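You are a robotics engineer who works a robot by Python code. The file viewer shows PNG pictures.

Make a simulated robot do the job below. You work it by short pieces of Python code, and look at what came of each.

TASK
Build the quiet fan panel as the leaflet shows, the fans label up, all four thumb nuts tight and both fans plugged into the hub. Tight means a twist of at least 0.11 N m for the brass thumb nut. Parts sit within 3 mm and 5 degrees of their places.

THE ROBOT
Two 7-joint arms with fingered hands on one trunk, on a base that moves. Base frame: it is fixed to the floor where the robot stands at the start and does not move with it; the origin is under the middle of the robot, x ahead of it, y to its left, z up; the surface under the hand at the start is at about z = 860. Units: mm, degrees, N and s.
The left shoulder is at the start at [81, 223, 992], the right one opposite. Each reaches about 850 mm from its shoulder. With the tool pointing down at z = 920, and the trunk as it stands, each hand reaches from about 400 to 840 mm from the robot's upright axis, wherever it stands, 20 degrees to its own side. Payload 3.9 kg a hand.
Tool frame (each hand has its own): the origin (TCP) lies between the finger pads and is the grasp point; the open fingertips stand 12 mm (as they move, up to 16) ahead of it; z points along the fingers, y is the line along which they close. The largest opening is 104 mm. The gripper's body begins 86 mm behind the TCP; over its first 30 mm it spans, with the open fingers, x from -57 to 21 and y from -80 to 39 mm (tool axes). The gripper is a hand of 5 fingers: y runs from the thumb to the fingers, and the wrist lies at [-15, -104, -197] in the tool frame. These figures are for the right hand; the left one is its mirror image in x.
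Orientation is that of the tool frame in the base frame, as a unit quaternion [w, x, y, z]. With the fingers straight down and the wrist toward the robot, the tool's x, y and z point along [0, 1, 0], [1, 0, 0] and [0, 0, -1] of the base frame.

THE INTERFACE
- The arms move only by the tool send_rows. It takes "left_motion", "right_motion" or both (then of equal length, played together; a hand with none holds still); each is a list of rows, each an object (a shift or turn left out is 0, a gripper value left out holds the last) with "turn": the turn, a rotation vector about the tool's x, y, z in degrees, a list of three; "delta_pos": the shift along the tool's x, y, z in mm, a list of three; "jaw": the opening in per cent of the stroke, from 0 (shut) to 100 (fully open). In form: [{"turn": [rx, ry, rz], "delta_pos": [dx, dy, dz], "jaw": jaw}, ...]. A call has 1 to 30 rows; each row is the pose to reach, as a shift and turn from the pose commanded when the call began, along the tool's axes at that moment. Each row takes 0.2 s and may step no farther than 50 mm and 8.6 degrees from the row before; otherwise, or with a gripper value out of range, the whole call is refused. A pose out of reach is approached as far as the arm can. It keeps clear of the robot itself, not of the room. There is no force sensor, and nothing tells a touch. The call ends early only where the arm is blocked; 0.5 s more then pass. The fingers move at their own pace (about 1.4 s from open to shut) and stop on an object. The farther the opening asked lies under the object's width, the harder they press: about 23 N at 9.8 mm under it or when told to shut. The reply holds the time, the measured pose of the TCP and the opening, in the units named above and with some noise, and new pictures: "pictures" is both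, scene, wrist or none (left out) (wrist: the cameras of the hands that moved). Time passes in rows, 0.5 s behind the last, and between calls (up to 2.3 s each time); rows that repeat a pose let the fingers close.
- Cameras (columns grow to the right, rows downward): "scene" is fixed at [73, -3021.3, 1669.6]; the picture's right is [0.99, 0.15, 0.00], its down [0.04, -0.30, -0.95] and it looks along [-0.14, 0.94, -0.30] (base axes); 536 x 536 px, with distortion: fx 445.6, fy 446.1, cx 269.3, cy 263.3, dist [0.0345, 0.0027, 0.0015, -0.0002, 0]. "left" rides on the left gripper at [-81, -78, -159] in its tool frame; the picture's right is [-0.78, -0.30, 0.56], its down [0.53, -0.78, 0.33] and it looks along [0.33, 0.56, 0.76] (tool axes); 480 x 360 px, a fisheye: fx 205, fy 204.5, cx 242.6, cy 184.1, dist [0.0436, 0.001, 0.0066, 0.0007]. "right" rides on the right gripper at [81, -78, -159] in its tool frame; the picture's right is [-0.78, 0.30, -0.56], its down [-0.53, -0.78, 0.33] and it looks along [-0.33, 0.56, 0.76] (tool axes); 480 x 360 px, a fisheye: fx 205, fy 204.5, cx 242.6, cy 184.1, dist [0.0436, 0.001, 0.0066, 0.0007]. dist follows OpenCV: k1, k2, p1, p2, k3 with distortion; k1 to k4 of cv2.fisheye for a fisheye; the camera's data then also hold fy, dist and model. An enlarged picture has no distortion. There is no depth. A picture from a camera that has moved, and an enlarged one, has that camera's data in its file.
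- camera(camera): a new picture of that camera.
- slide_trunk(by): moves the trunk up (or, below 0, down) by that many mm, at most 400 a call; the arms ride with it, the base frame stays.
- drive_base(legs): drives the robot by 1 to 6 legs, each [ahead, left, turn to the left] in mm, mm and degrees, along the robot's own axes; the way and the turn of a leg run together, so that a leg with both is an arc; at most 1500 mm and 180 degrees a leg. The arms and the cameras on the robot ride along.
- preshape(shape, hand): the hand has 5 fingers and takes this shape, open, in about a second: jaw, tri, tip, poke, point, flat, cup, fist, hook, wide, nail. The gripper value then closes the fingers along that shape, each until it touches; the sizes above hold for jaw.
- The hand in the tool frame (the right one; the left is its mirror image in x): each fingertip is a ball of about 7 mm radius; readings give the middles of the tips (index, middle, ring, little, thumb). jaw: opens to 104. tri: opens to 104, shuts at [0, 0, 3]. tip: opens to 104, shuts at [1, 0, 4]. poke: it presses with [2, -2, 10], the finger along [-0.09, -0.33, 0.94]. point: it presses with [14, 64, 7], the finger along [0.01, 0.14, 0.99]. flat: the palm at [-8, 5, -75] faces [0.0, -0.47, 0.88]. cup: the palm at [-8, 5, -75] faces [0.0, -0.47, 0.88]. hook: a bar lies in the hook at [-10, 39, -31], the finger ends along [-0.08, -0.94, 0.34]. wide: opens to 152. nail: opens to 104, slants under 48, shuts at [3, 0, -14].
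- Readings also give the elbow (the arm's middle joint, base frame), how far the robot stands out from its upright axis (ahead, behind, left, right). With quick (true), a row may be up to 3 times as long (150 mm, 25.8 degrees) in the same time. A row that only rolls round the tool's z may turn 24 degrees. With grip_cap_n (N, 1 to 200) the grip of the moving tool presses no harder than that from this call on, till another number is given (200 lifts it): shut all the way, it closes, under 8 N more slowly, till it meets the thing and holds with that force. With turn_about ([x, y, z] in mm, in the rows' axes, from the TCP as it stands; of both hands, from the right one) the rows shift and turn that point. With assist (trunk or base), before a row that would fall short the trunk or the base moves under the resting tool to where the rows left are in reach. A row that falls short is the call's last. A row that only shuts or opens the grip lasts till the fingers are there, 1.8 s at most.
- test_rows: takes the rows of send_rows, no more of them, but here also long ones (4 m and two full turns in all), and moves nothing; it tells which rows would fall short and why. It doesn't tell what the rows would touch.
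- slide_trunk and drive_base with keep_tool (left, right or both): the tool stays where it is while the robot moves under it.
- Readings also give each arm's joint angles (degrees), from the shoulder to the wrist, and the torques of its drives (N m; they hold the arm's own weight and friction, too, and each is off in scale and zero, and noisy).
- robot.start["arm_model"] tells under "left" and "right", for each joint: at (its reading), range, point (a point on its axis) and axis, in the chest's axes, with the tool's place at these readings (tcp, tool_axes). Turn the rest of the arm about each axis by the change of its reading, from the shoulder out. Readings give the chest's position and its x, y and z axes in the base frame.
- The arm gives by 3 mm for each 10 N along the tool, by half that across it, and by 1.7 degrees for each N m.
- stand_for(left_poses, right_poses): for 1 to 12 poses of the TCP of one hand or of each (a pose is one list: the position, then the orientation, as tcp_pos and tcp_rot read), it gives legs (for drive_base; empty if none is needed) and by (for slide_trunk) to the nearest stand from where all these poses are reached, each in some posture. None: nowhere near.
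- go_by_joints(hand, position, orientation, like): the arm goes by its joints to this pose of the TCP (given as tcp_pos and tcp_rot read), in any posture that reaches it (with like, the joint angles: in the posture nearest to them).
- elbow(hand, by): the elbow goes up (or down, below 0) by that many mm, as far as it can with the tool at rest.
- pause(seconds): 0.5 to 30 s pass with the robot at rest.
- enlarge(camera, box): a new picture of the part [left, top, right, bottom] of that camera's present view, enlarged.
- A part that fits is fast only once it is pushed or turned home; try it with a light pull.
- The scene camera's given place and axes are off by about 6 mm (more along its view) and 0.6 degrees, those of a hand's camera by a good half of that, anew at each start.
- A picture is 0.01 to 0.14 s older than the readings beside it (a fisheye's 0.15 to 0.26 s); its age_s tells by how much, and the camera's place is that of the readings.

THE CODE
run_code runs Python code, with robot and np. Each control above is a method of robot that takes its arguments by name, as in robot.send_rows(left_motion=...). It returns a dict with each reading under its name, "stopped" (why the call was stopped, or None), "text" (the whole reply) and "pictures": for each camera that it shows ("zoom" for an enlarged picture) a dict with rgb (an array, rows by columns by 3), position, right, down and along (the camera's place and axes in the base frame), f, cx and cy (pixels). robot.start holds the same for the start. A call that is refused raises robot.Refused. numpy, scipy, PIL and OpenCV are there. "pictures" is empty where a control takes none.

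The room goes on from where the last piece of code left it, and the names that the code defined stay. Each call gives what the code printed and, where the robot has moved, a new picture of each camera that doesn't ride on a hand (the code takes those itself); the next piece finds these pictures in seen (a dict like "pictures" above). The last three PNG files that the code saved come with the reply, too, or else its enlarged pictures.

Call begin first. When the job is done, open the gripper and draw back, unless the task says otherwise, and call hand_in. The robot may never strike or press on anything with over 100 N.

Request:
begin()

```text
The code runs in /workdir/runs/start0.
time_s: 0.0
left_tcp_pos: [480.7, 147.4, 1110.7]
left_tcp_rot: [0.0, 0.707, 0.707, -0.002]
left_finger_gap: 103.4
left_shape: jaw
left_fingertips: [[-6.0, 57.1, 3.0], [11.4, 59.1, 4.3], [28.0, 60.2, 0.4], [43.1, 57.1, -19.1], [-0.2, -59.3, 2.2]]
left_joint angles: [129.1, 34.4, -58.8, 100.2, 83.5, -115.3, 61.6]
left_joint torques: [12.51, -2.27, 4.18, -1.66, -0.52, 0.3, 0.13]
left_elbow: [330.9, 392.7, 1119.8]
right_tcp_pos: [476.9, -209.3, 1125.9]
right_tcp_rot: [0.0, 0.708, 0.707, 0.0]
right_finger_gap: 103.6
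right_shape: jaw
right_fingertips: [[6.0, 57.8, 3.5], [-10.7, 58.8, 4.4], [-28.4, 58.9, 0.1], [-42.7, 57.6, -19.0], [0.3, -59.3, 2.1]]
right_joint angles: [130.9, 42.5, -58.3, 99.0, -94.4, 115.3, -126.7]
right_joint torques: [10.98, -3.55, 2.55, -0.43, -0.35, -0.42, -0.14]
right_elbow: [303.7, -433.1, 1113.7]
trunk travel left (down, up): [-125.0, 266.0]
robot x, y, heading: [-1.4, -1.9, 0.3]
stands out: [556.0, 439.0, 471.0, 511.0]
chest position: [44.5, -0.5, 1001.3]
chest axes: [[0.968, 0.0001, -0.2511], [0.0, 1.0, 0.0003], [0.2511, -0.0003, 0.968]]
at 0 s; pictures: scene
```

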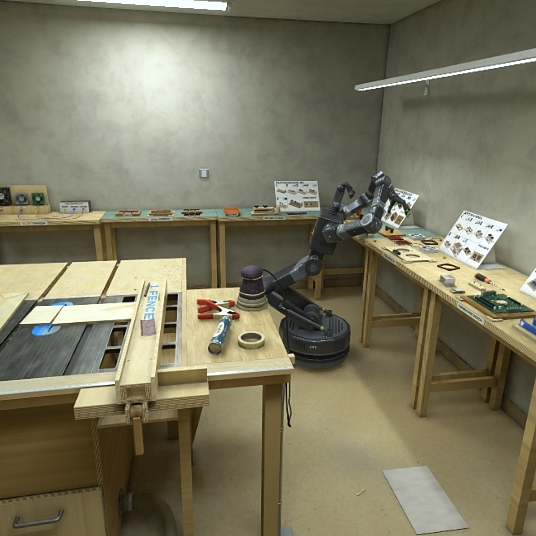

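```python
from PIL import Image
import cv2, json
def save(p,name):
    Image.fromarray(np.asarray(p['rgb']).astype(np.uint8)).save(name)
print(robot.start.keys())
print(robot.start['arm_model'])
l=robot.camera(camera='left'); r=robot.camera(camera='right')
print(l['text'])
print({k:v for k,v in l['pictures']['left'].items() if k!='rgb'})
save(l['pictures']['left'],'l.png'); save(r['pictures']['right'],'r.png')
z=robot.enlarge(camera='scene',box=[0,160,130,260]); save(z['pictures']['zoom'],'z.png')
```

```text
dict_keys(['stopped', 'text', 'time_s', 'left_tcp_pos', 'left_tcp_rot', 'left_finger_gap', 'left_shape', 'left_fingertips', 'left_joint angles', 'left_joint torques', 'left_elbow', 'right_tcp_pos', 'right_tcp_rot', 'right_finger_gap', 'right_shape', 'right_fingertips', 'right_joint angles', 'right_joint torques', 'right_elbow', 'trunk travel left (down, up)', 'robot x, y, heading', 'stands out', 'chest position', 'chest axes', 'pictures', 'arm_model'])
{'left': {'at': [129.09, 34.42, -58.81, 100.23, 83.48, -115.3, 61.56], 'range': [[-66.0, 170.0], [-23.0, 147.0], [-147.0, 147.0], [2.0, 144.0], [-164.0, 164.0], [-115.0, 115.0], [-172.0, 172.0]], 'point': [[37.5, 153.8, 0.1], [37.5, 223.3, 0.1], [100.3, 278.9, 51.4], [247.8, 394.4, 185.1], [254.0, 326.1, 256.3], [240.2, 162.7, 380.3], [283.3, 162.7, 346.2]], 'axis': [[-0.0001, -1.0, 0.0003], [-0.6324, 0.0003, 0.7746], [-0.639, -0.5653, -0.5216], [0.7677, -0.4274, -0.4773], [0.0673, 0.7947, -0.6033], [-0.5459, -0.4768, -0.6889], [-0.7838, 0.0001, 0.621]], 'slides': [False, False, False, False, False, False, False], 'tcp': [391.0, 147.7, 215.8], 'tool_axes': [[-0.0003, 1.0, -0.0005], [0.9677, 0.0004, 0.2522], [0.2522, -0.0004, -0.9677]]}, 'right': {'at': [130.86, 42.46, -58.27, 98.96, -94.45, 115.29, -126.7], 'range':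 [[-66.0, 170.0], [-23.0, 147.0], [-147.0, 147.0], [2.0, 144.0], [-164.0, 164.0], [-115.0, 115.0], [-172.0, 172.0]], 'point': [[37.5, -153.3, 0.2], [37.5, -222.8, 0.2], [92.2, -289.1, 47.8], [221.6, -431.4, 174.3], [232.9, -372.6, 252.9], [233.0, -223.5, 394.5], [276.1, -223.5, 360.4]], 'axis': [[-0.0001, -1.0, 0.0003], [0.6561, -0.0002, -0.7547], [0.5567, -0.675, 0.4842], [-0.826, -0.3878, 0.409], [0.0005, 0.7251, 0.6886], [-0.4979, 0.5974, -0.6287], [0.7839, -0.0001, -0.6209]], 'slides': [False, False, False, False, False, False, False], 'tcp': [383.9, -208.5, 230.0], 'tool_axes': [[-0.0001, 1.0, -0.0003], [0.9676, 0.0002, 0.2524], [0.2524, -0.0002, -0.9676]]}}
taken
{'position': array([ 401.4,   65.6, 1269.5]), 'right': array([-0.2971, -0.7764, -0.5558]), 'down': array([-0.7775,  0.5346, -0.3312]), 'along': array([ 0.5543,  0.3337, -0.7625]), 'f': 205.0, 'cx': 242.6, 'cy': 184.1, 'fy': 204.5, 'dist': array([0.0436, 0.001 , 0.0066, 0.0007]), 'model': 'fisheye', 'age_s': 0.174}
at 0 s; pictures: l.png, r.png, z.png
```

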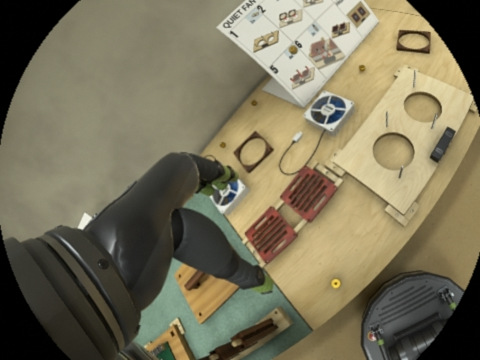

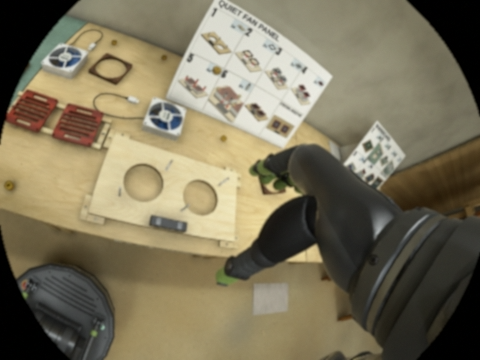

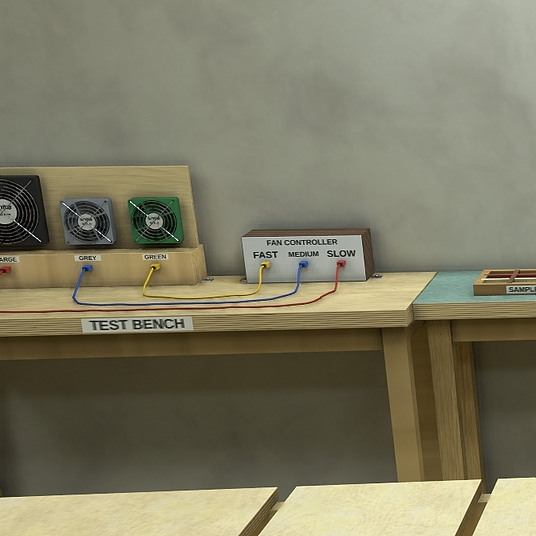

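```python
z=robot.enlarge(camera='right',box=[160,0,340,150]); save(z['pictures']['zoom'],'z1.png')
print(z['pictures']['zoom']['rgb'].shape,{k:v for k,v in z['pictures']['zoom'].items() if k!='rgb'})
z=robot.enlarge(camera='right',box=[70,110,250,260]); save(z['pictures']['zoom'],'z2.png')
z=robot.enlarge(camera='left',box=[200,70,380,270]); save(z['pictures']['zoom'],'z3.png')
```

```text
(480, 480, 3) {'position': array([ 399.5, -128.8, 1284.8]), 'right': array([ 0.2949, -0.7766,  0.5566]), 'down': array([-0.7781, -0.5332, -0.3319]), 'along': array([ 0.5546, -0.3353, -0.7616]), 'f': 384.8, 'cx': 216.9, 'cy': 521.1, 'age_s': 0.189}
at 0 s; pictures: z1.png, z2.png, z3.png
```

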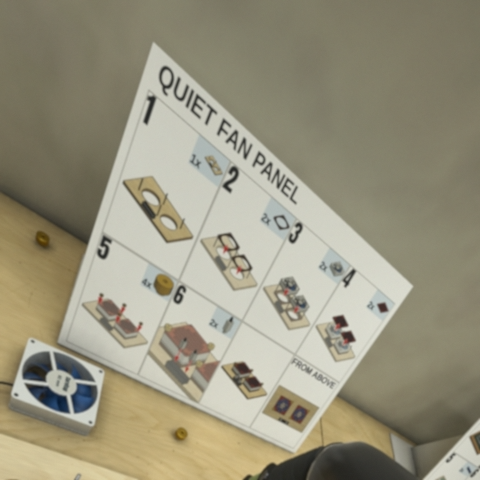

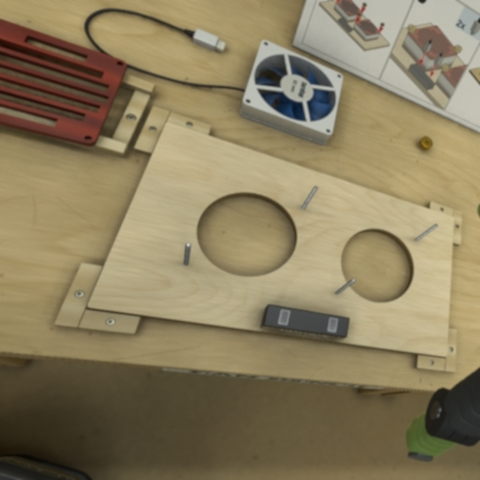

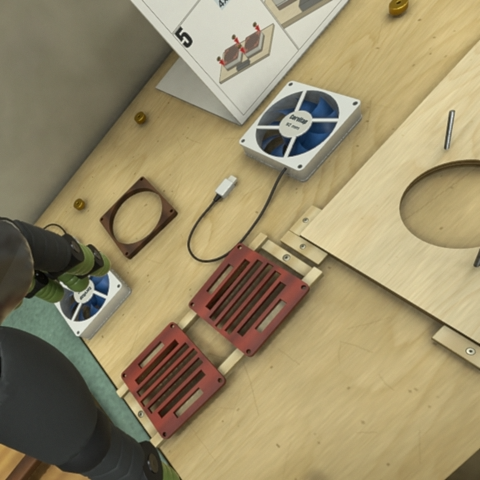

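```python
from scipy.spatial.transform import Rotation as Rot
from PIL import ImageDraw
def q2R(q): return Rot.from_quat([q[1],q[2],q[3],q[0]]).as_matrix()
def R2q(R):
    q=Rot.from_matrix(R).as_quat(); return [float(q[3]),float(q[0]),float(q[1]),float(q[2])]
def camR(p):
    R=np.array([p['right'],p['down'],p['along']],float).T
    u,s,vt=np.linalg.svd(R); return u@vt
def proj(p,X):
    X=np.asarray(X,float); sh=X.shape[:-1]; X=X.reshape(-1,3)
    c=(X-np.array(p['position']))@camR(p)
    f=p['f']; fy=p.get('fy',f)
    if p.get('model')=='fisheye':
        r=np.hypot(c[:,0],c[:,1]); th=np.arctan2(r,c[:,2]); k=p['dist']
        td=th*(1+k[0]*th**2+k[1]*th**4+k[2]*th**6+k[3]*th**8)
        s=td/np.maximum(r,1e-9)
        uv=np.stack([f*c[:,0]*s+p['cx'],fy*c[:,1]*s+p['cy']],1)
    else:
        z=np.where(c[:,2]>1e-6,c[:,2],1e-6)
        uv=np.stack([f*c[:,0]/z+p['cx'],fy*c[:,1]/z+p['cy']],1)
    return uv.reshape(sh+(2,))
def ray(p,uv):
    f=p['f']; fy=p.get('fy',f)
    x=(uv[0]-p['cx'])/f; y=(uv[1]-p['cy'])/fy
    if p.get('model')=='fisheye':
        td=np.hypot(x,y); th=td; k=p['dist']
        for i in range(20):
            g=th*(1+k[0]*th**2+k[1]*th**4+k[2]*th**6+k[3]*th**8)-td
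            dg=1+3*k[0]*th**2+5*k[1]*th**4+7*k[2]*th**6+9*k[3]*th**8
            th-=g/dg
        d=np.array([np.sin(th)*x/max(td,1e-9),np.sin(th)*y/max(td,1e-9),np.cos(th)])
    else: d=np.array([x,y,1.]); d/=np.linalg.norm(d)
    return camR(p)@d
def onz(p,uv,z):
    d=ray(p,uv); o=np.array(p['position']); return o+d*(z-o[2])/d[2]
def tri(obs):
    A=np.zeros((3,3)); b=np.zeros(3)
    for p,uv in obs:
        d=ray(p,uv); M=np.eye(3)-np.outer(d,d); A+=M; b+=M@np.array(p['position'])
    X=np.linalg.solve(A,b)
    res=[float(np.linalg.norm(np.cross(X-np.array(p['position']),ray(p,uv)))) for p,uv in obs]
    return X,np.round(res,2)
def ortho(p,x0,x1,y0,y1,z,s=1.0,grid=50,name=None):
    # up = +x, left = +y ; s px per mm
    H=int((x1-x0)*s); W=int((y1-y0)*s)
    xs=x1-(np.arange(H)+.5)/s; ys=y1-(np.arange(W)+.5)/s
    X=np.stack(np.broadcast_arrays(xs[:,None],ys[None,:],np.array(float(z))),-1)
    uv=proj(p,X).astype(np.float32)
    im=cv2.remap(np.asarray(p['rgb']).astype(np.uint8),uv[...,0],uv[...,1],cv2.INTER_CUBIC)
    I=Image.fromarray(im)
    if grid:
        d=ImageDraw.Draw(I,'RGBA')
        for x in np.arange(np.ceil(x0/grid)*grid,x1,grid):
            d.line([(0,(x1-x)*s),(W,(x1-x)*s)],fill=(0,255,255,70)); d.text((2,(x1-x)*s),'%d'%x,fill=(0,0,255,255))
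        for y in np.arange(np.ceil(y0/grid)*grid,y1,grid):
            d.line([((y1-y)*s,0),((y1-y)*s,H)],fill=(0,255,255,70)); d.text(((y1-y)*s+2,2),'%d'%y,fill=(0,0,255,255))
    if name: I.save(name)
    return I
L0=l['pictures']['left']; R0=r['pictures']['right']
ortho(L0,350,950,-500,600,860,1.0,name='a.png'); ortho(R0,350,950,-500,600,860,1.0,name='b.png')
```

```text
at 0 s; pictures: a.png, b.png
```

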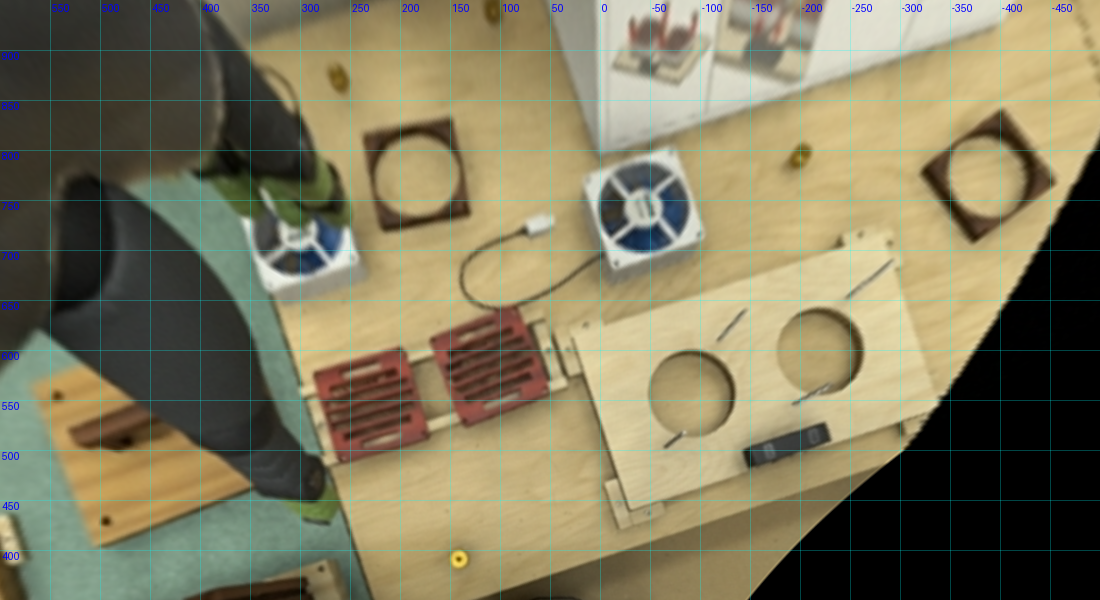

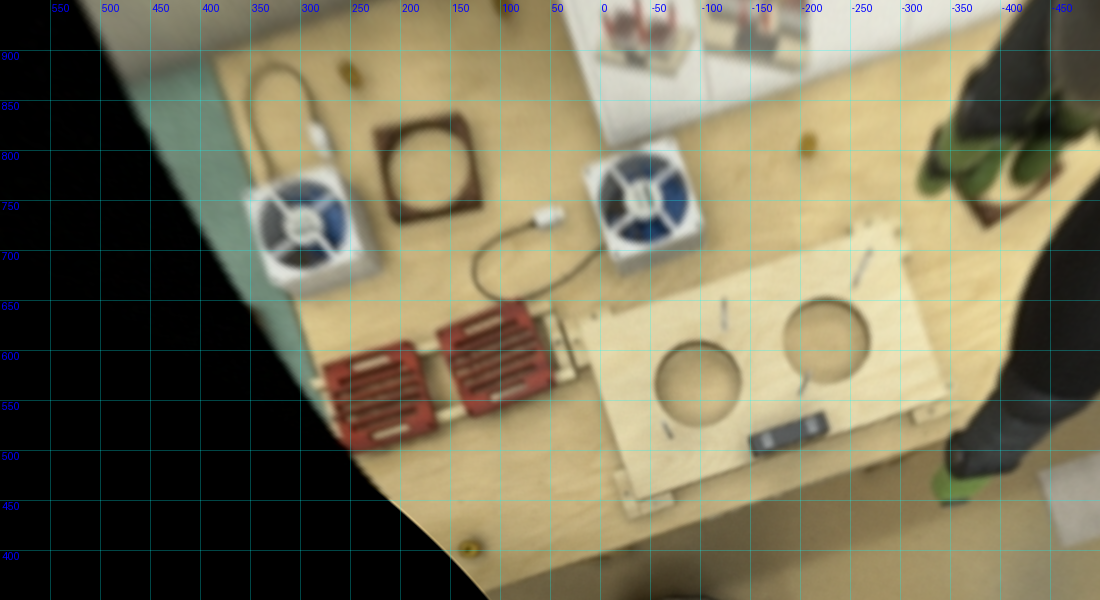

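```python
def zoom(cam,box,name=None):
    z=robot.enlarge(camera=cam,box=[int(b) for b in box])['pictures']['zoom']
    if name: save(z,name)
    return z
ims=[zoom('right',b)['rgb'] for b in ([195,15,275,95],[245,40,325,120],[165,50,245,130],[220,75,300,155])]
Image.fromarray(np.vstack([np.hstack(ims[:2]),np.hstack(ims[2:])]).astype(np.uint8)).save('a.png')
ims=[zoom('left',b)['rgb'] for b in ([240,0,310,70],[300,0,370,70],[270,40,340,110],[300,20,360,80])]
Image.fromarray(np.vstack([np.hstack(ims[:2]),np.hstack(ims[2:])]).astype(np.uint8)).save('b.png')
```

```text
at 0 s; pictures: a.png, b.png
```

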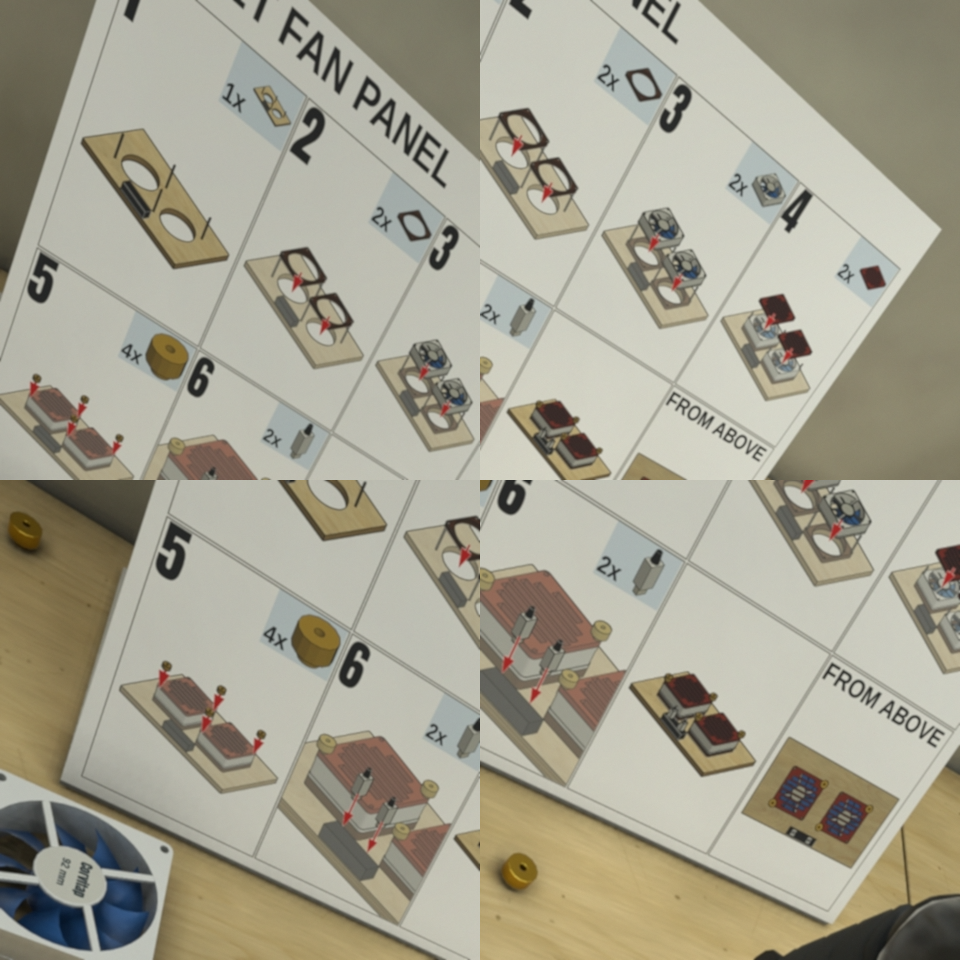

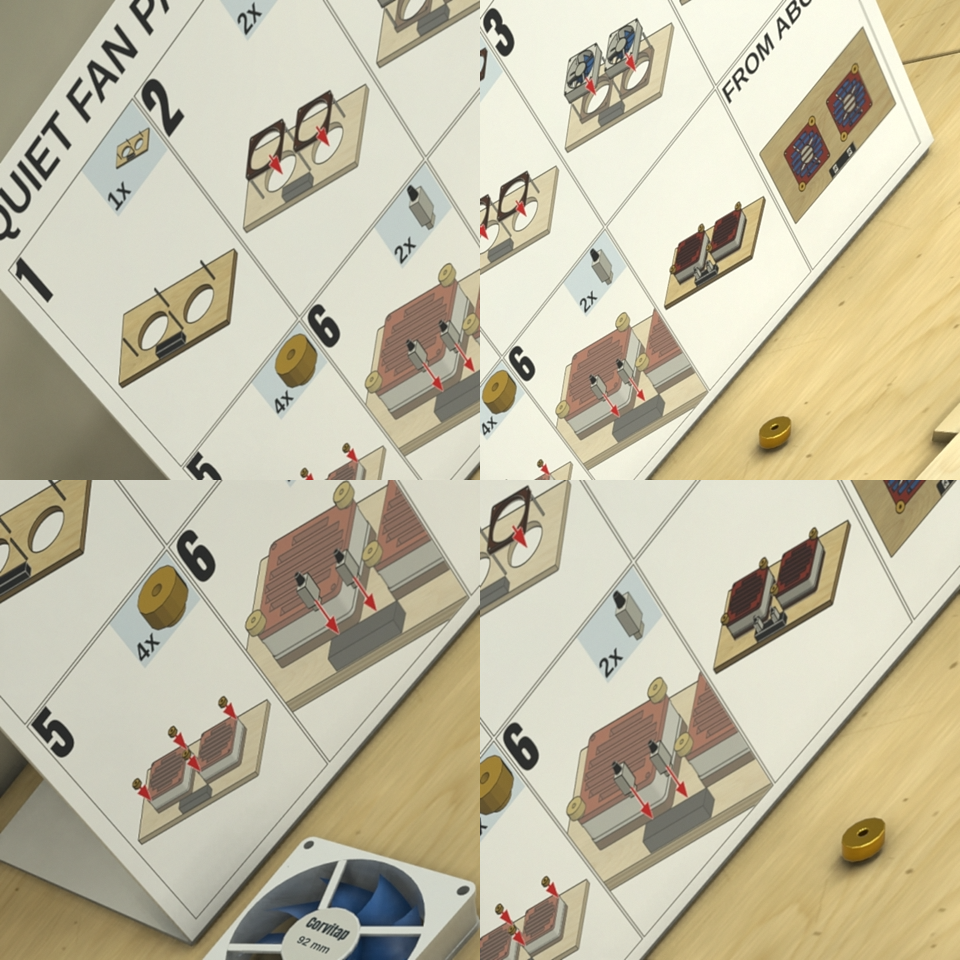

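```python
import time
S=dict(robot.start)
CMD={h:(np.array(S[h+'_tcp_pos'],float),q2R(S[h+'_tcp_rot'])) for h in ('left','right')}
JAW={'left':100.,'right':100.}
def upd(r):
    for k,v in r.items():
        if k not in('pictures','text'): S[k]=v
    return r
def meas(h): return np.array(S[h+'_tcp_pos'],float),q2R(S[h+'_tcp_rot'])
def resync(h=None):
    for k in ([h] if h else ['left','right']): CMD[k]=meas(k)
def Rdown(yaw,pitch=0,roll=0):
    a=np.radians(yaw); R=np.array([[-np.sin(a),np.cos(a),0],[np.cos(a),np.sin(a),0],[0,0,-1.]]).T
    return R@Rot.from_euler('xy',[pitch,roll],degrees=True).as_matrix()
def yawof(R): return float(np.degrees(np.arctan2(R[1,1],R[0,1])))
def mkrows(h,poses,jaws=None):
    p0,R0_=CMD[h]; rows=[]
    for i,(p,R) in enumerate(poses):
        row={'delta_pos':[float(x) for x in R0_.T@(np.asarray(p,float)-p0)],'turn':[float(x) for x in Rot.from_matrix(R0_.T@R).as_rotvec(degrees=True)]}
        if jaws is not None and jaws[i] is not None: row['jaw']=float(jaws[i])
        rows.append(row)
    return rows
def interp(a,b,step=35,astep=7):
    (p0,Ra),(p1,Rb)=a,b; p1=np.asarray(p1,float)
    rv=Rot.from_matrix(Ra.T@Rb).as_rotvec()
    n=max(1,int(np.ceil(max(np.linalg.norm(p1-p0)/step,np.degrees(np.linalg.norm(rv))/astep))))
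    return [(p0+(p1-p0)*t,Ra@Rot.from_rotvec(rv*t).as_matrix()) for t in np.arange(1,n+1)/n]
def play(h,poses,jaws=None,**kw):
    r=None
    for i in range(0,len(poses),30):
        ps=poses[i:i+30]; js=None if jaws is None else jaws[i:i+30]
        r=upd(robot.send_rows(**{h+'_motion':mkrows(h,ps,js)},**kw))
        if js is not None:
            for j in js:
                if j is not None: JAW[h]=j
        if r['stopped']:
            print('STOPPED',r['stopped']); resync(h); return r
        CMD[h]=(np.asarray(ps[-1][0],float),ps[-1][1])
    return r
def status(h):
    p,R=meas(h); pc,Rc=CMD[h]
    print(h,'t',S['time_s'],'pos',p,'err',np.round(p-pc,1),'rot err',np.round(Rot.from_matrix(R@Rc.T).as_rotvec(degrees=True),1),'yaw %.1f'%yawof(R),'gap',S[h+'_finger_gap'],'J',S[h+'_joint angles'])
def move(h,p=None,R=None,jaw=None,step=35,astep=7,quiet=False,hold=0,**kw):
    if p is None: p=CMD[h][0]
    if R is None: R=CMD[h][1]
    ps=interp(CMD[h],(p,R),step,astep); ps+= [ps[-1]]*hold
    r=play(h,ps,[jaw]*len(ps),**kw)
    if not quiet: status(h)
    return r
def rel(h,d,**kw): return move(h,CMD[h][0]+np.array(d,float),**kw)
def test(h,poses):
    r=robot.test_rows(**{h+'_motion':mkrows(h,poses)}); print(r['text'])
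    return r
def pic(h,name=None):
    r=robot.camera(camera=h); p=r['pictures'][h]
    p['tcp']=meas(h) if h!='scene' else None; p['hand']=h
    if name: save(p,name)
    return p
test('left',[([640,-100,1050],Rdown(-10,-15))])
print(Rdown(0,-15))
```

```text
every row is in reach
left fingertips at the last pose, as now bent (base frame): [[693.0, -116.0, 1063.0], [697.0, -99.0, 1062.0], [700.0, -82.0, 1067.0], [695.0, -66.0, 1084.0], [583.0, -90.0, 1033.0]]
[[ 0.          0.96592583  0.25881905]
 [ 1.          0.          0.        ]
 [ 0.          0.25881905 -0.96592583]]
at 0 s; pictures: scene
```

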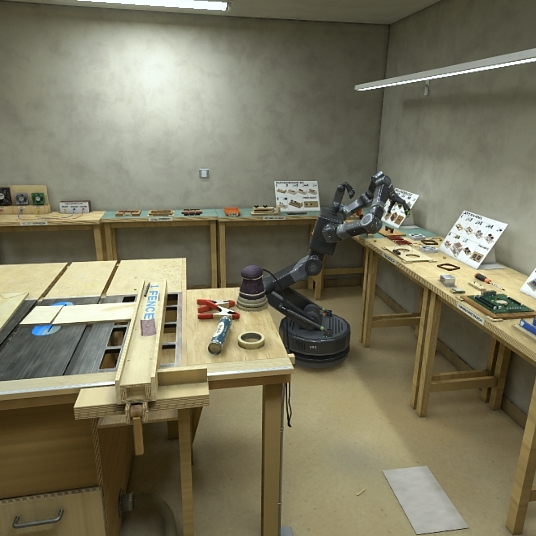

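```python
r=upd(robot.drive_base(legs=[[0,0,17.7],[-30,-260,0]])); print(r['text']); resync()
L1=pic('left','l.png'); R1=pic('right','r.png')
```

```text
time_s: 3.4
left_tcp_pos: [466.0, 26.9, 1110.1]
left_tcp_rot: [-0.002, 0.587, 0.81, 0.0]
left_finger_gap: 103.4
left_shape: jaw
left_fingertips: [[-6.0, 57.1, 3.0], [11.4, 59.1, 4.3], [28.0, 60.2, 0.4], [43.1, 57.1, -19.1], [-0.2, -59.3, 2.2]]
left_joint angles: [129.1, 34.4, -58.8, 100.2, 83.5, -115.3, 61.6]
left_joint torques: [12.66, -2.38, 4.28, -1.73, -0.53, 0.29, 0.11]
left_elbow: [247.7, 218.8, 1118.1]
right_tcp_pos: [572.2, -313.1, 1126.0]
right_tcp_rot: [-0.001, 0.588, 0.809, 0.0]
right_finger_gap: 103.6
right_shape: jaw
right_fingertips: [[6.0, 57.8, 3.5], [-10.7, 58.8, 4.4], [-28.4, 58.9, 0.1], [-42.7, 57.6, -19.0], [0.3, -59.3, 2.1]]
right_joint angles: [130.8, 42.5, -58.3, 98.9, -94.4, 115.3, -126.8]
right_joint torques: [10.68, -3.55, 2.64, -0.49, -0.35, -0.44, -0.14]
right_elbow: [475.5, -576.2, 1113.2]
trunk travel left (down, up): [-125.0, 266.0]
robot x, y, heading: [51.8, -261.0, 18.1]
stands out: [556.0, 439.0, 470.0, 512.0]
chest position: [97.5, -246.8, 1001.7]
chest axes: [[0.9208, 0.2984, -0.2511], [-0.308, 0.9514, 0.0009], [0.2391, 0.0765, 0.968]]
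at 3 s; pictures: scene, l.png, r.png
```

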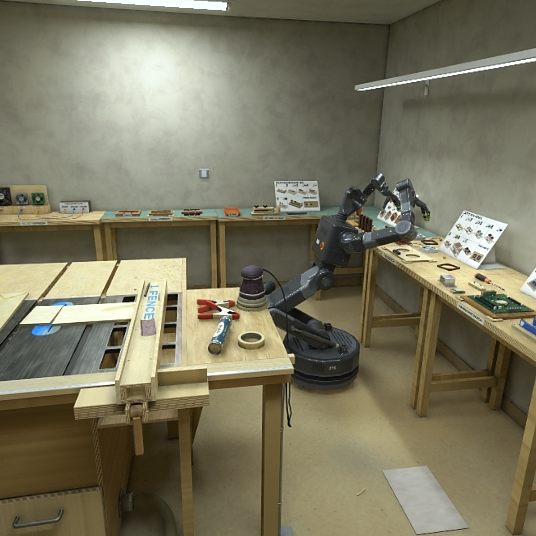

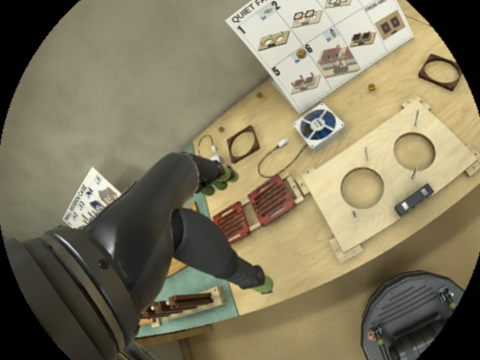

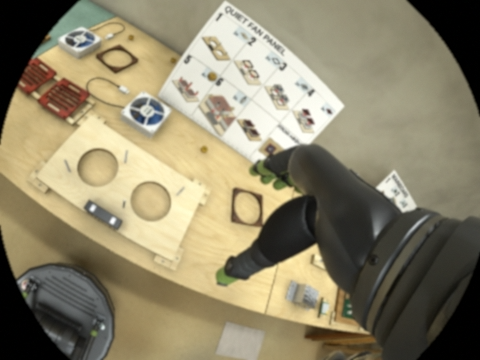

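```python
TA=18.0
RT=Rot.from_euler('z',-TA,degrees=True).as_matrix()   # base -> table
def meas(h): return np.round(RT@np.array(S[h+'_tcp_pos'],float),1),RT@q2R(S[h+'_tcp_rot'])
def conv(p,h):
    p=dict(p)
    for k in('position','right','down','along'): p[k]=RT@np.array(p[k],float)
    p['hand']=h; p['tcp']=meas(h) if h!='scene' else None
    p['rawpos']=p['position'].copy(); p['rawR']=camR(p)
    return fixcam(p)
CAL={}
def fixcam(p):
    h=p['hand']
    if h in CAL:
        c=CAL[h]; R=p['rawR']@Rot.from_rotvec(c[:3]).as_matrix()
        p['position']=p['rawpos']+p['rawR']@c[3:6]
        p['right'],p['down'],p['along']=R.T
    return p
def pic(h,name=None):
    p=conv(robot.camera(camera=h)['pictures'][h],h)
    if name: save(p,name)
    return p
def zoom(cam,box,name=None):
    z=conv(robot.enlarge(camera=cam,box=[int(round(b)) for b in box])['pictures']['zoom'],cam)
    if name: save(z,name)
    return z
def campose(h):
    p,R=meas(h); sx=1 if h=='right' else -1
    Rc=np.array([[-0.78*1,0.30*sx,-0.56*sx],[-0.53*sx,-0.78,0.33],[-0.33*sx,0.56,0.76]]).T
    return p+R@np.array([81*sx,-78,-159.]),R@Rc
LAST={}
def look(h,X,w=80,name=None,base=None):
    # enlarged picture centred on the 3D point X, box w px wide
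    if base is None: base=pic(h)
    u,v=proj(base,X)
    u=np.clip(u,w/2,480-w/2); v=np.clip(v,w/2,360-w/2)
    return zoom(h,[u-w/2,v-w/2,u+w/2,v+w/2],name)
def tile(ims,name,n=2):
    ims=[np.asarray(i['rgb'] if isinstance(i,dict) else i).astype(np.uint8) for i in ims]
    H=max(i.shape[0] for i in ims); W=max(i.shape[1] for i in ims)
    rows=(len(ims)+n-1)//n; out=np.zeros((rows*H,n*W,3),np.uint8)
    for k,i in enumerate(ims): out[k//n*H:k//n*H+i.shape[0],k%n*W:k%n*W+i.shape[1]]=i[...,:3]
    Image.fromarray(out).save(name)
resync(); status('left'); status('right')
L1=pic('left'); R1=pic('right')
ortho(L1,330,980,-750,150,860,1.0,name='a.png'); ortho(R1,330,980,-750,150,860,1.0,name='b.png')
test('left',[([620,-220,1090],Rdown(-20,-15))])
```

```text
left t 3.4 pos [ 451.5 -118.4 1110.1] err [0. 0. 0.] rot err [0. 0. 0.] yaw 0.1 gap 103.4 J [129.1, 34.4, -58.8, 100.2, 83.5, -115.3, 61.6]
right t 3.4 pos [ 447.4 -474.6 1126. ] err [0. 0. 0.] rot err [0. 0. 0.] yaw -0.0 gap 103.6 J [130.8, 42.5, -58.3, 98.9, -94.4, 115.3, -126.8]
every row is in reach
left fingertips at the last pose, as now bent (base frame): [[713.0, -26.0, 1104.0], [715.0, -9.0, 1103.0], [715.0, 8.0, 1108.0], [708.0, 23.0, 1125.0], [600.0, -16.0, 1075.0]]
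at 3 s; pictures: scene, a.png, b.png
```

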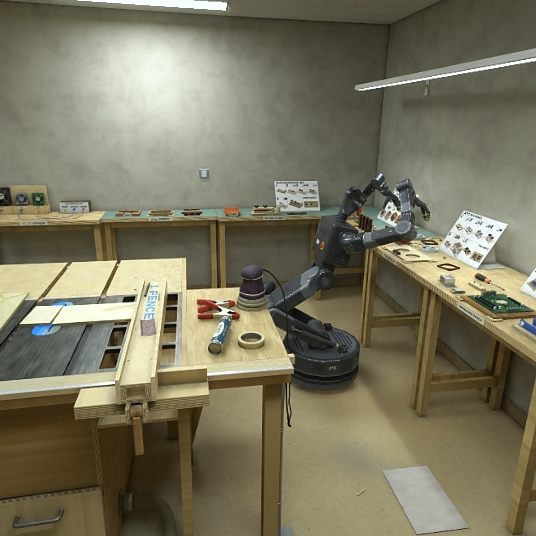

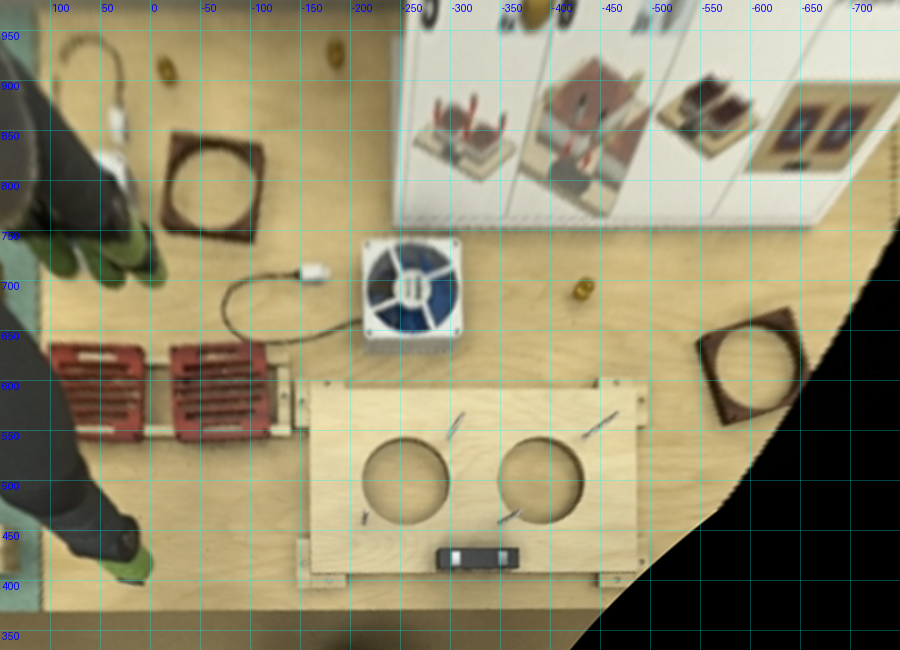

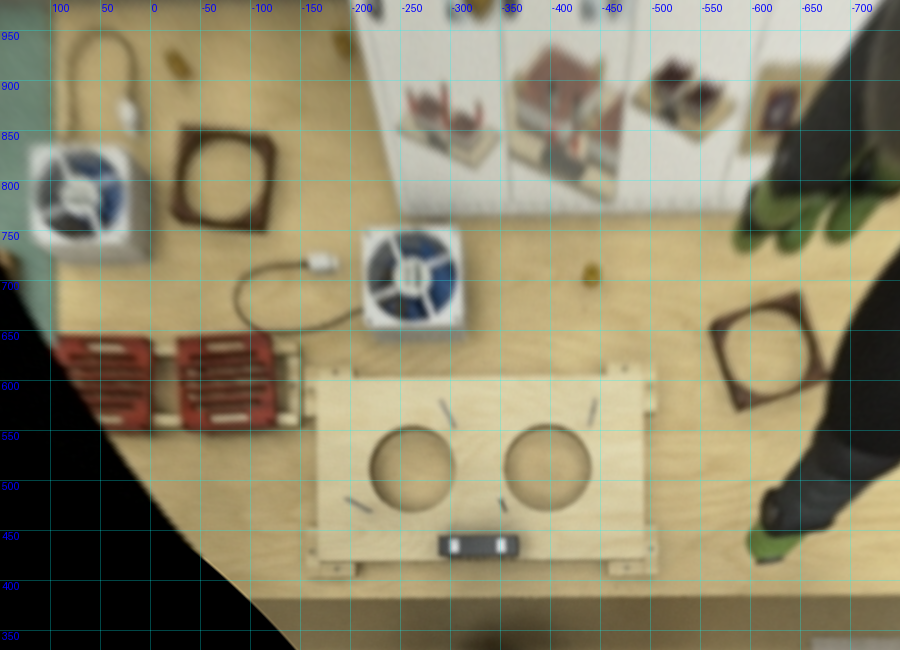

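```python
move('right',[450,-620,1126])
move('left',[660,-310,1090],Rdown(-35,-15))
p=pic('left','l.png')
```

```text
right t 5.5 pos [ 447.  -618.1 1125.7] err [-3.   1.9 -0.3] rot err [ 0.  -0.   0.1] yaw 0.1 gap 103.6 J [140.7, 61.5, -72.4, 92.9, -89.5, 106.9, -148.6]
left t 8.4 pos [ 657.4 -310.2 1091. ] err [-2.6 -0.2  1. ] rot err [0.1 0.1 0. ] yaw -35.0 gap 103.5 J [120.8, 7.0, -65.2, 54.9, 75.6, -70.9, 14.8]
at 8 s; pictures: scene, l.png
```

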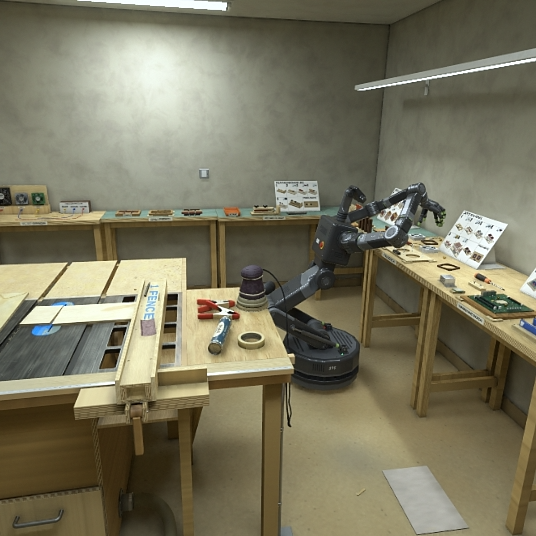

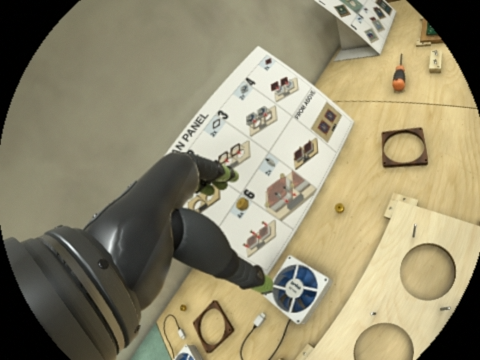

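```python
def rot(z,a): return np.asarray(Image.fromarray(z['rgb'].astype(np.uint8)).rotate(a,Image.BICUBIC))
ims=[rot(zoom('left',b),-55) for b in ([302,98,352,148],[284,130,328,174],[240,98,284,142],[264,66,308,110],[258,166,318,226],[238,212,286,260])]
tile(ims,'a.png',3)
```

```text
at 8 s; pictures: a.png
```

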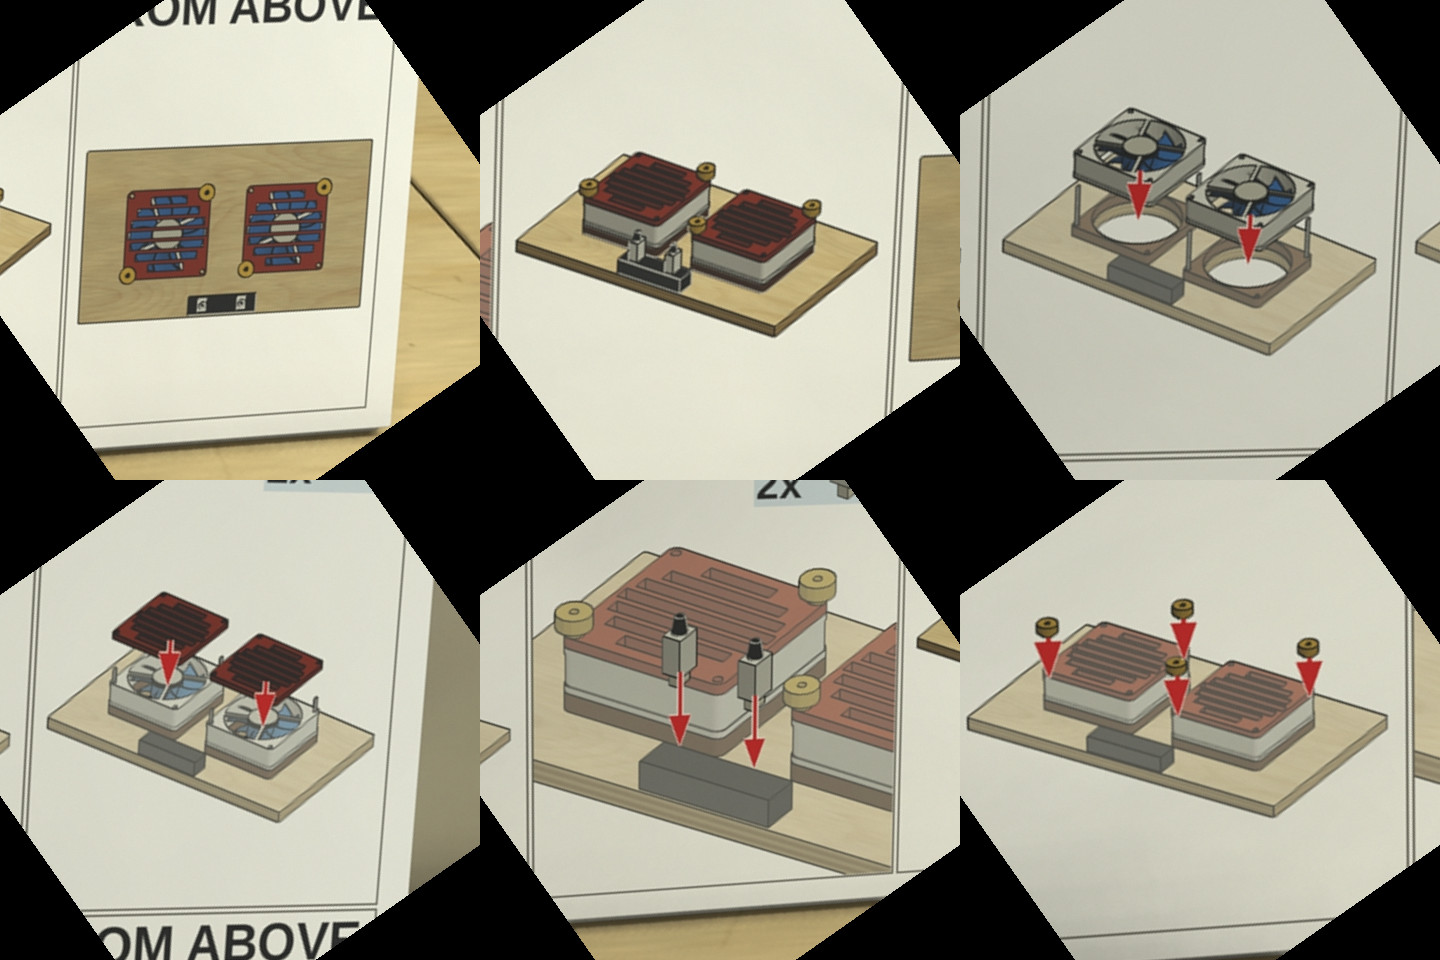

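```python
VIEWS=[]
def grab(h,pts,w=110):
    b=pic(h); zs=[]
    for X in pts:
        u,v=proj(b,X)
        if 20<u<460 and 10<v<350: zs.append(look(h,X,w,base=b))
    VIEWS.append({'h':h,'base':b,'zs':zs,'tcp':meas(h)})
    return b
PTS=[[500,-220,865],[500,-420,865],[620,-100,865],[680,-300,865],[650,-520,865]]
t0=time.time()
bs=[]
for p,R in [([600,-300,1060],Rdown(-35,0)),([520,-250,1020],Rdown(-50,0)),([480,-180,1020],Rdown(-20,10)),([500,-150,1000],Rdown(10,0)),([560,-120,1080],Rdown(30,10)),([450,-100,1040],Rdown(-10,-15,15))]:
    move('left',p,R); robot.pause(seconds=0.5); upd(robot.pause(seconds=0.5)); status('left')
    bs.append(grab('left',PTS))
print(time.time()-t0)
tile(bs,'a.png',3); tile(VIEWS[2]['zs'],'b.png',3)
```

```text
left t 9.4 pos [ 596.  -299.4 1061.8] err [-4.   0.6  1.8] rot err [ 0.  -0.5  0.2] yaw -34.8 gap 103.5 J [121.5, 7.4, -66.2, 60.3, 79.8, -85.8, 19.3]
left t 10.4 pos [ 596.3 -299.6 1062. ] err [-3.7  0.4  2. ] rot err [ 0.  -0.4  0.2] yaw -34.8 gap 103.5 J [121.5, 7.3, -66.2, 60.1, 79.8, -85.8, 19.2]
left t 11.4 pos [ 517.7 -249.1 1023.9] err [-2.3  0.9  3.9] rot err [-0.1 -0.2  0.2] yaw -49.8 gap 103.5 J [112.9, 23.5, -61.5, 88.3, 86.9, -86.5, 16.5]
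left t 12.4 pos [ 517.9 -249.3 1023.7] err [-2.1  0.7  3.7] rot err [-0.1 -0.1 -0.3] yaw -50.3 gap 103.5 J [112.8, 23.4, -61.4, 87.9, 87.2, -86.6, 15.8]
left t 14.0 pos [ 478.1 -182.1 1023.7] err [-1.9 -2.1  3.7] rot err [-0.1 -0.1 -0.3] yaw -20.3 gap 103.5 J [121.1, 29.8, -66.6, 96.3, 88.1, -101.3, 46.9]
left t 15.0 pos [ 478.5 -182.7 1023.4] err [-1.5 -2.7  3.4] rot err [-0.1 -0.1 -0.2] yaw -20.2 gap 103.5 J [121.1, 29.8, -66.6, 96.5, 88.0, -101.3, 47.0]
left t 16.5 pos [ 498.2 -148.4 1001.9] err [-1.8  1.6  1.9] rot err [-0.2 -0.2 -0.1] yaw 9.9 gap 103.5 J [125.6, 34.1, -78.2, 106.3, 76.8, -101.9, 78.0]
left t 17.5 pos [ 498.1 -148.7 1001.9] err [-1.9  1.3  1.9] rot err [-0.3 -0.2 -0.2] yaw 9.8 gap 103.5 J [125.5, 34.2, -78.2, 106.5, 76.7, -101.8, 78.1]
left t 18.8 pos [ 559.  -119.5 1082.7] err [-1.   0.5  2.7] rot err [-0.3  0.2  0. ] yaw 30.0 gap 103.5 J [139.3, 22.9, -90.8, 69.5, 89.6, -106.3, 72.5]
left t 19.8 pos [ 559.  -119.7 1082.5] err [-1.   0.3  2.5] rot err [-0.3  0.2 -0.1] yaw 29.8 gap 103.5 J [139.3, 22.9, -90.8, 69.7, 89.4, -106.1, 72.6]
left t 21.8 pos [ 450.8  -98.8 1041.1] err [0.8 1.2 1.1] rot err [ 0.1 -0.4 -0.2] yaw -14.2 gap 103.5 J [140.8, 48.4, -85.9, 125.7, 75.4, -90.6, 59.1]
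left t 22.8 pos [ 451.3  -98.7 1041.5] err [1.3 1.3 1.5] rot err [-0.2 -0.2  0.1] yaw -13.8 gap 103.5 J [140.8, 48.4, -85.9, 125.5, 75.7, -90.7, 59.0]
72.51585412025452
at 23 s; pictures: scene, a.png, b.png
```

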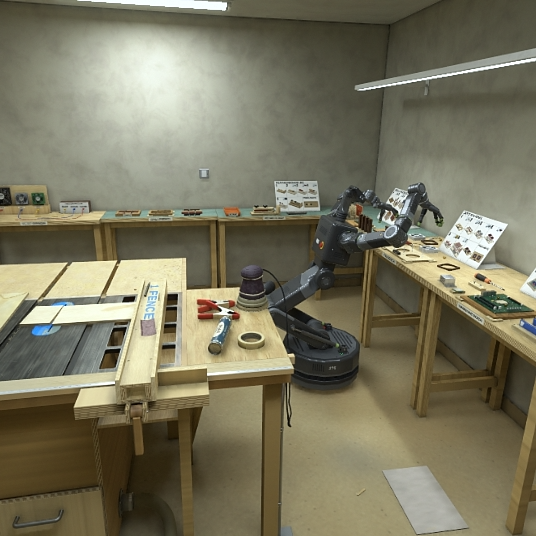

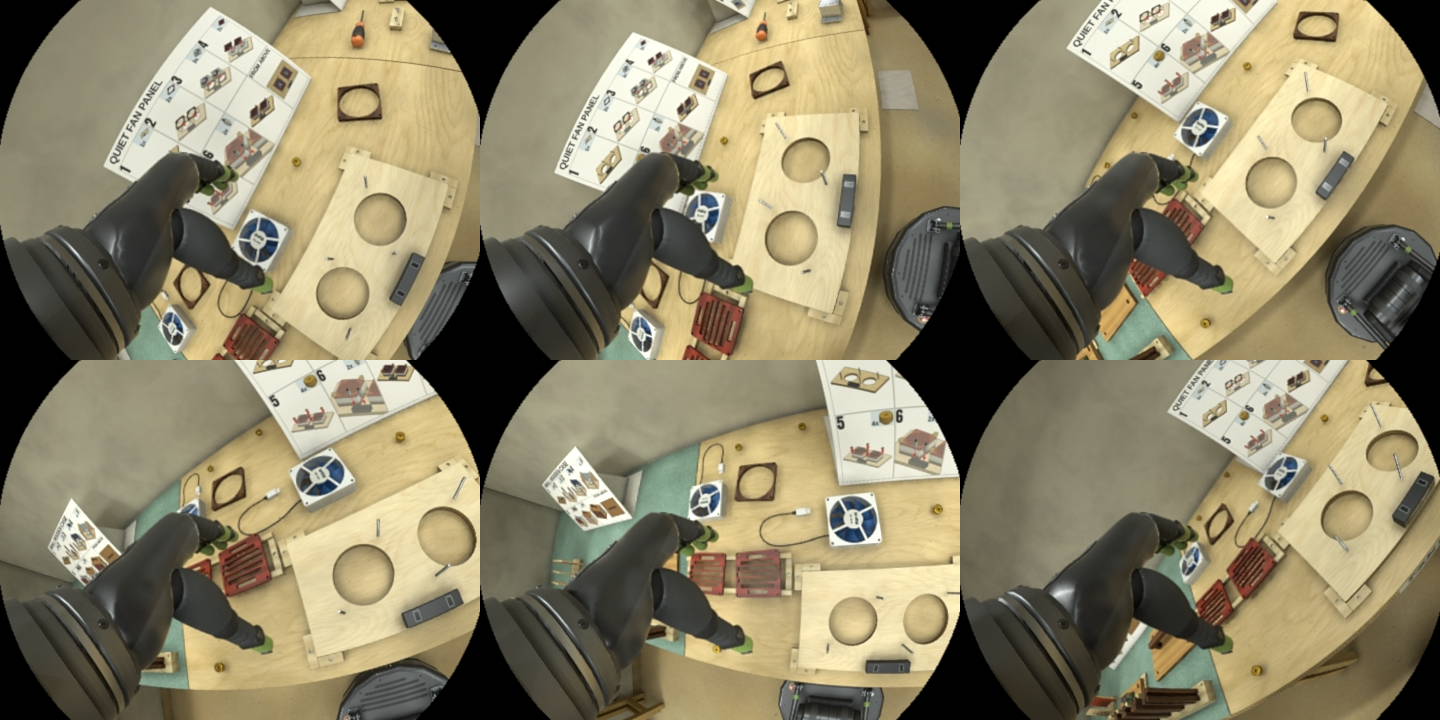

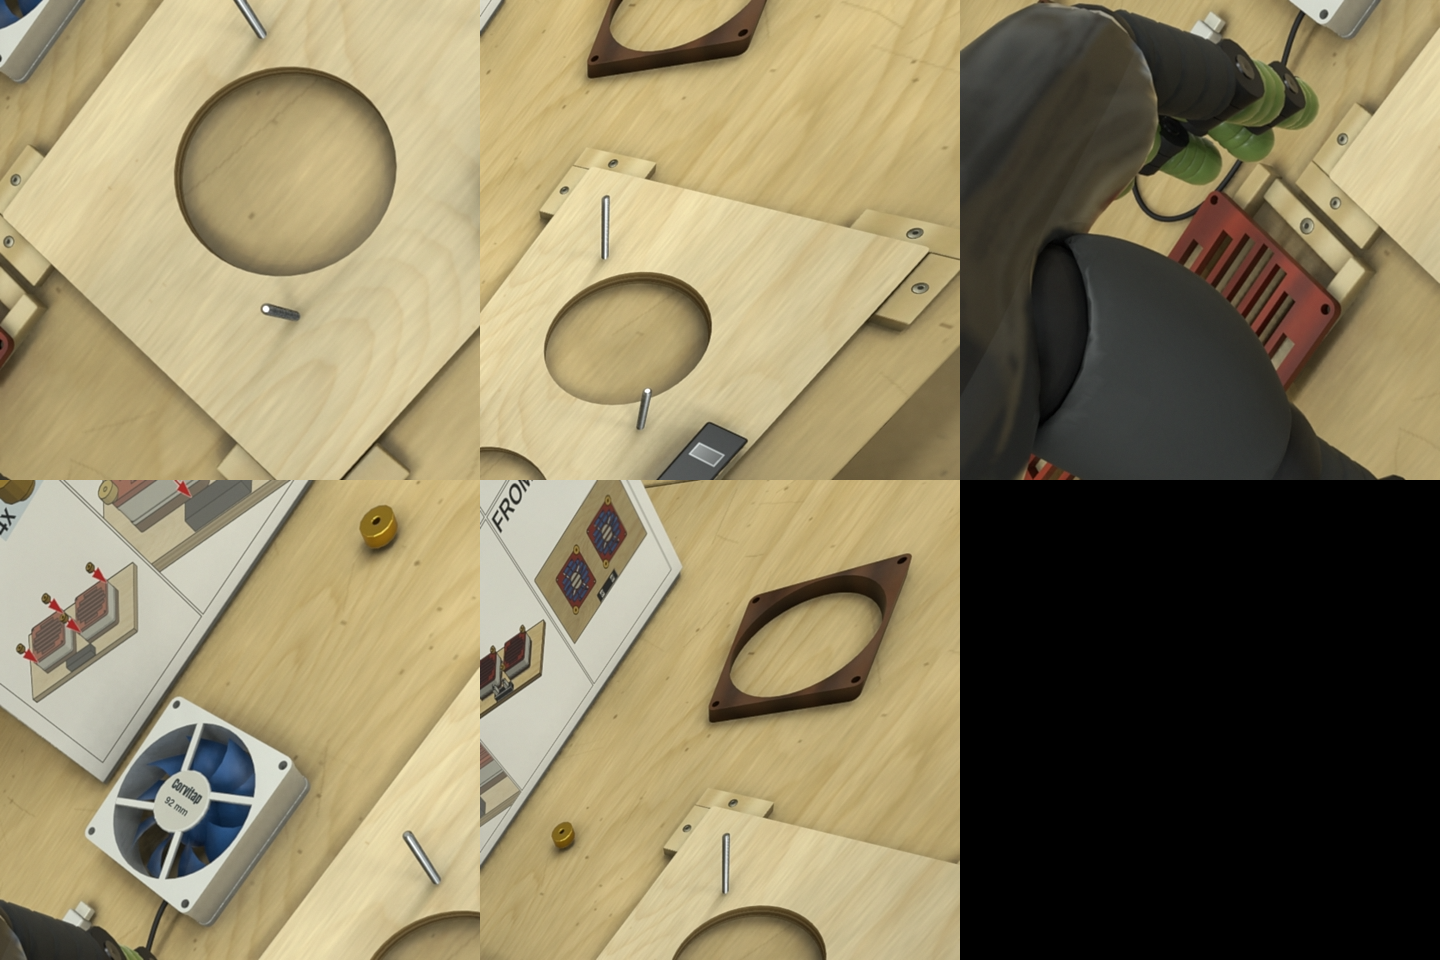

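```python
def wait(s=0.5): return upd(robot.pause(seconds=s))
resync()
move('left',[450,20,1090],Rdown(0))
bs=[]
PTS=[[500,-220,865],[500,-420,865],[640,-150,865],[680,-350,865],[630,-550,865]]
for p,R in [([470,-560,1040],Rdown(10,-15,-15)),([560,-520,1080],Rdown(-30,10)),([500,-480,1000],Rdown(-10,0)),([480,-450,1020],Rdown(20,10)),([520,-380,1020],Rdown(50,0)),([600,-330,1060],Rdown(35,0))]:
    resync('right'); move('right',p,R,quiet=True); wait(1); status('right')
    bs.append(grab('right',PTS))
tile(bs,'a.png',3); tile(VIEWS[-3]['zs'],'b.png',3)
```

```text
left t 24.3 pos [ 449.    19.3 1089.6] err [-1.  -0.7 -0.4] rot err [-0.3  0.2 -0.3] yaw -0.3 gap 103.5 J [143.4, 59.8, -82.8, 104.2, 93.7, -98.4, 44.7]
right t 27.2 pos [ 473.1 -562.7 1041.1] err [ 3.1 -2.7  1.1] rot err [ 0.2  0.3 -0.3] yaw 13.6 gap 103.7 J [129.4, 68.4, -75.4, 120.7, -105.2, 86.1, -146.1]
right t 30.3 pos [ 559.7 -516.8 1080.5] err [-0.3  3.2  0.5] rot err [-0.2 -0.3 -0. ] yaw -30.1 gap 103.7 J [138.4, 36.1, -90.9, 73.6, -94.4, 105.2, -117.2]
right t 32.6 pos [ 499.3 -482.   999.8] err [-0.7 -2.  -0.2] rot err [ 0.1  0.2 -0.1] yaw -10.1 gap 103.7 J [134.6, 50.5, -90.0, 109.2, -98.0, 92.1, -113.0]
right t 35.0 pos [ 480.4 -449.9 1020.2] err [0.4 0.1 0.2] rot err [ 0.  -0.   0.2] yaw 20.2 gap 103.7 J [131.9, 47.0, -83.4, 99.3, -81.7, 90.6, -145.3]
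right t 37.6 pos [ 520.3 -381.  1019.3] err [ 0.3 -1.  -0.7] rot err [-0.1  0.3 -0.5] yaw 49.5 gap 103.7 J [115.0, 38.5, -64.4, 91.7, -84.1, 85.3, -172.5]
right t 39.9 pos [ 598.4 -328.9 1060.3] err [-1.6  1.1  0.3] rot err [-0.2 -0.1 -0.2] yaw 34.8 gap 103.7 J [122.1, 21.8, -69.3, 68.5, -93.3, 85.6, -165.7]
at 40 s; pictures: scene, a.png, b.png
```

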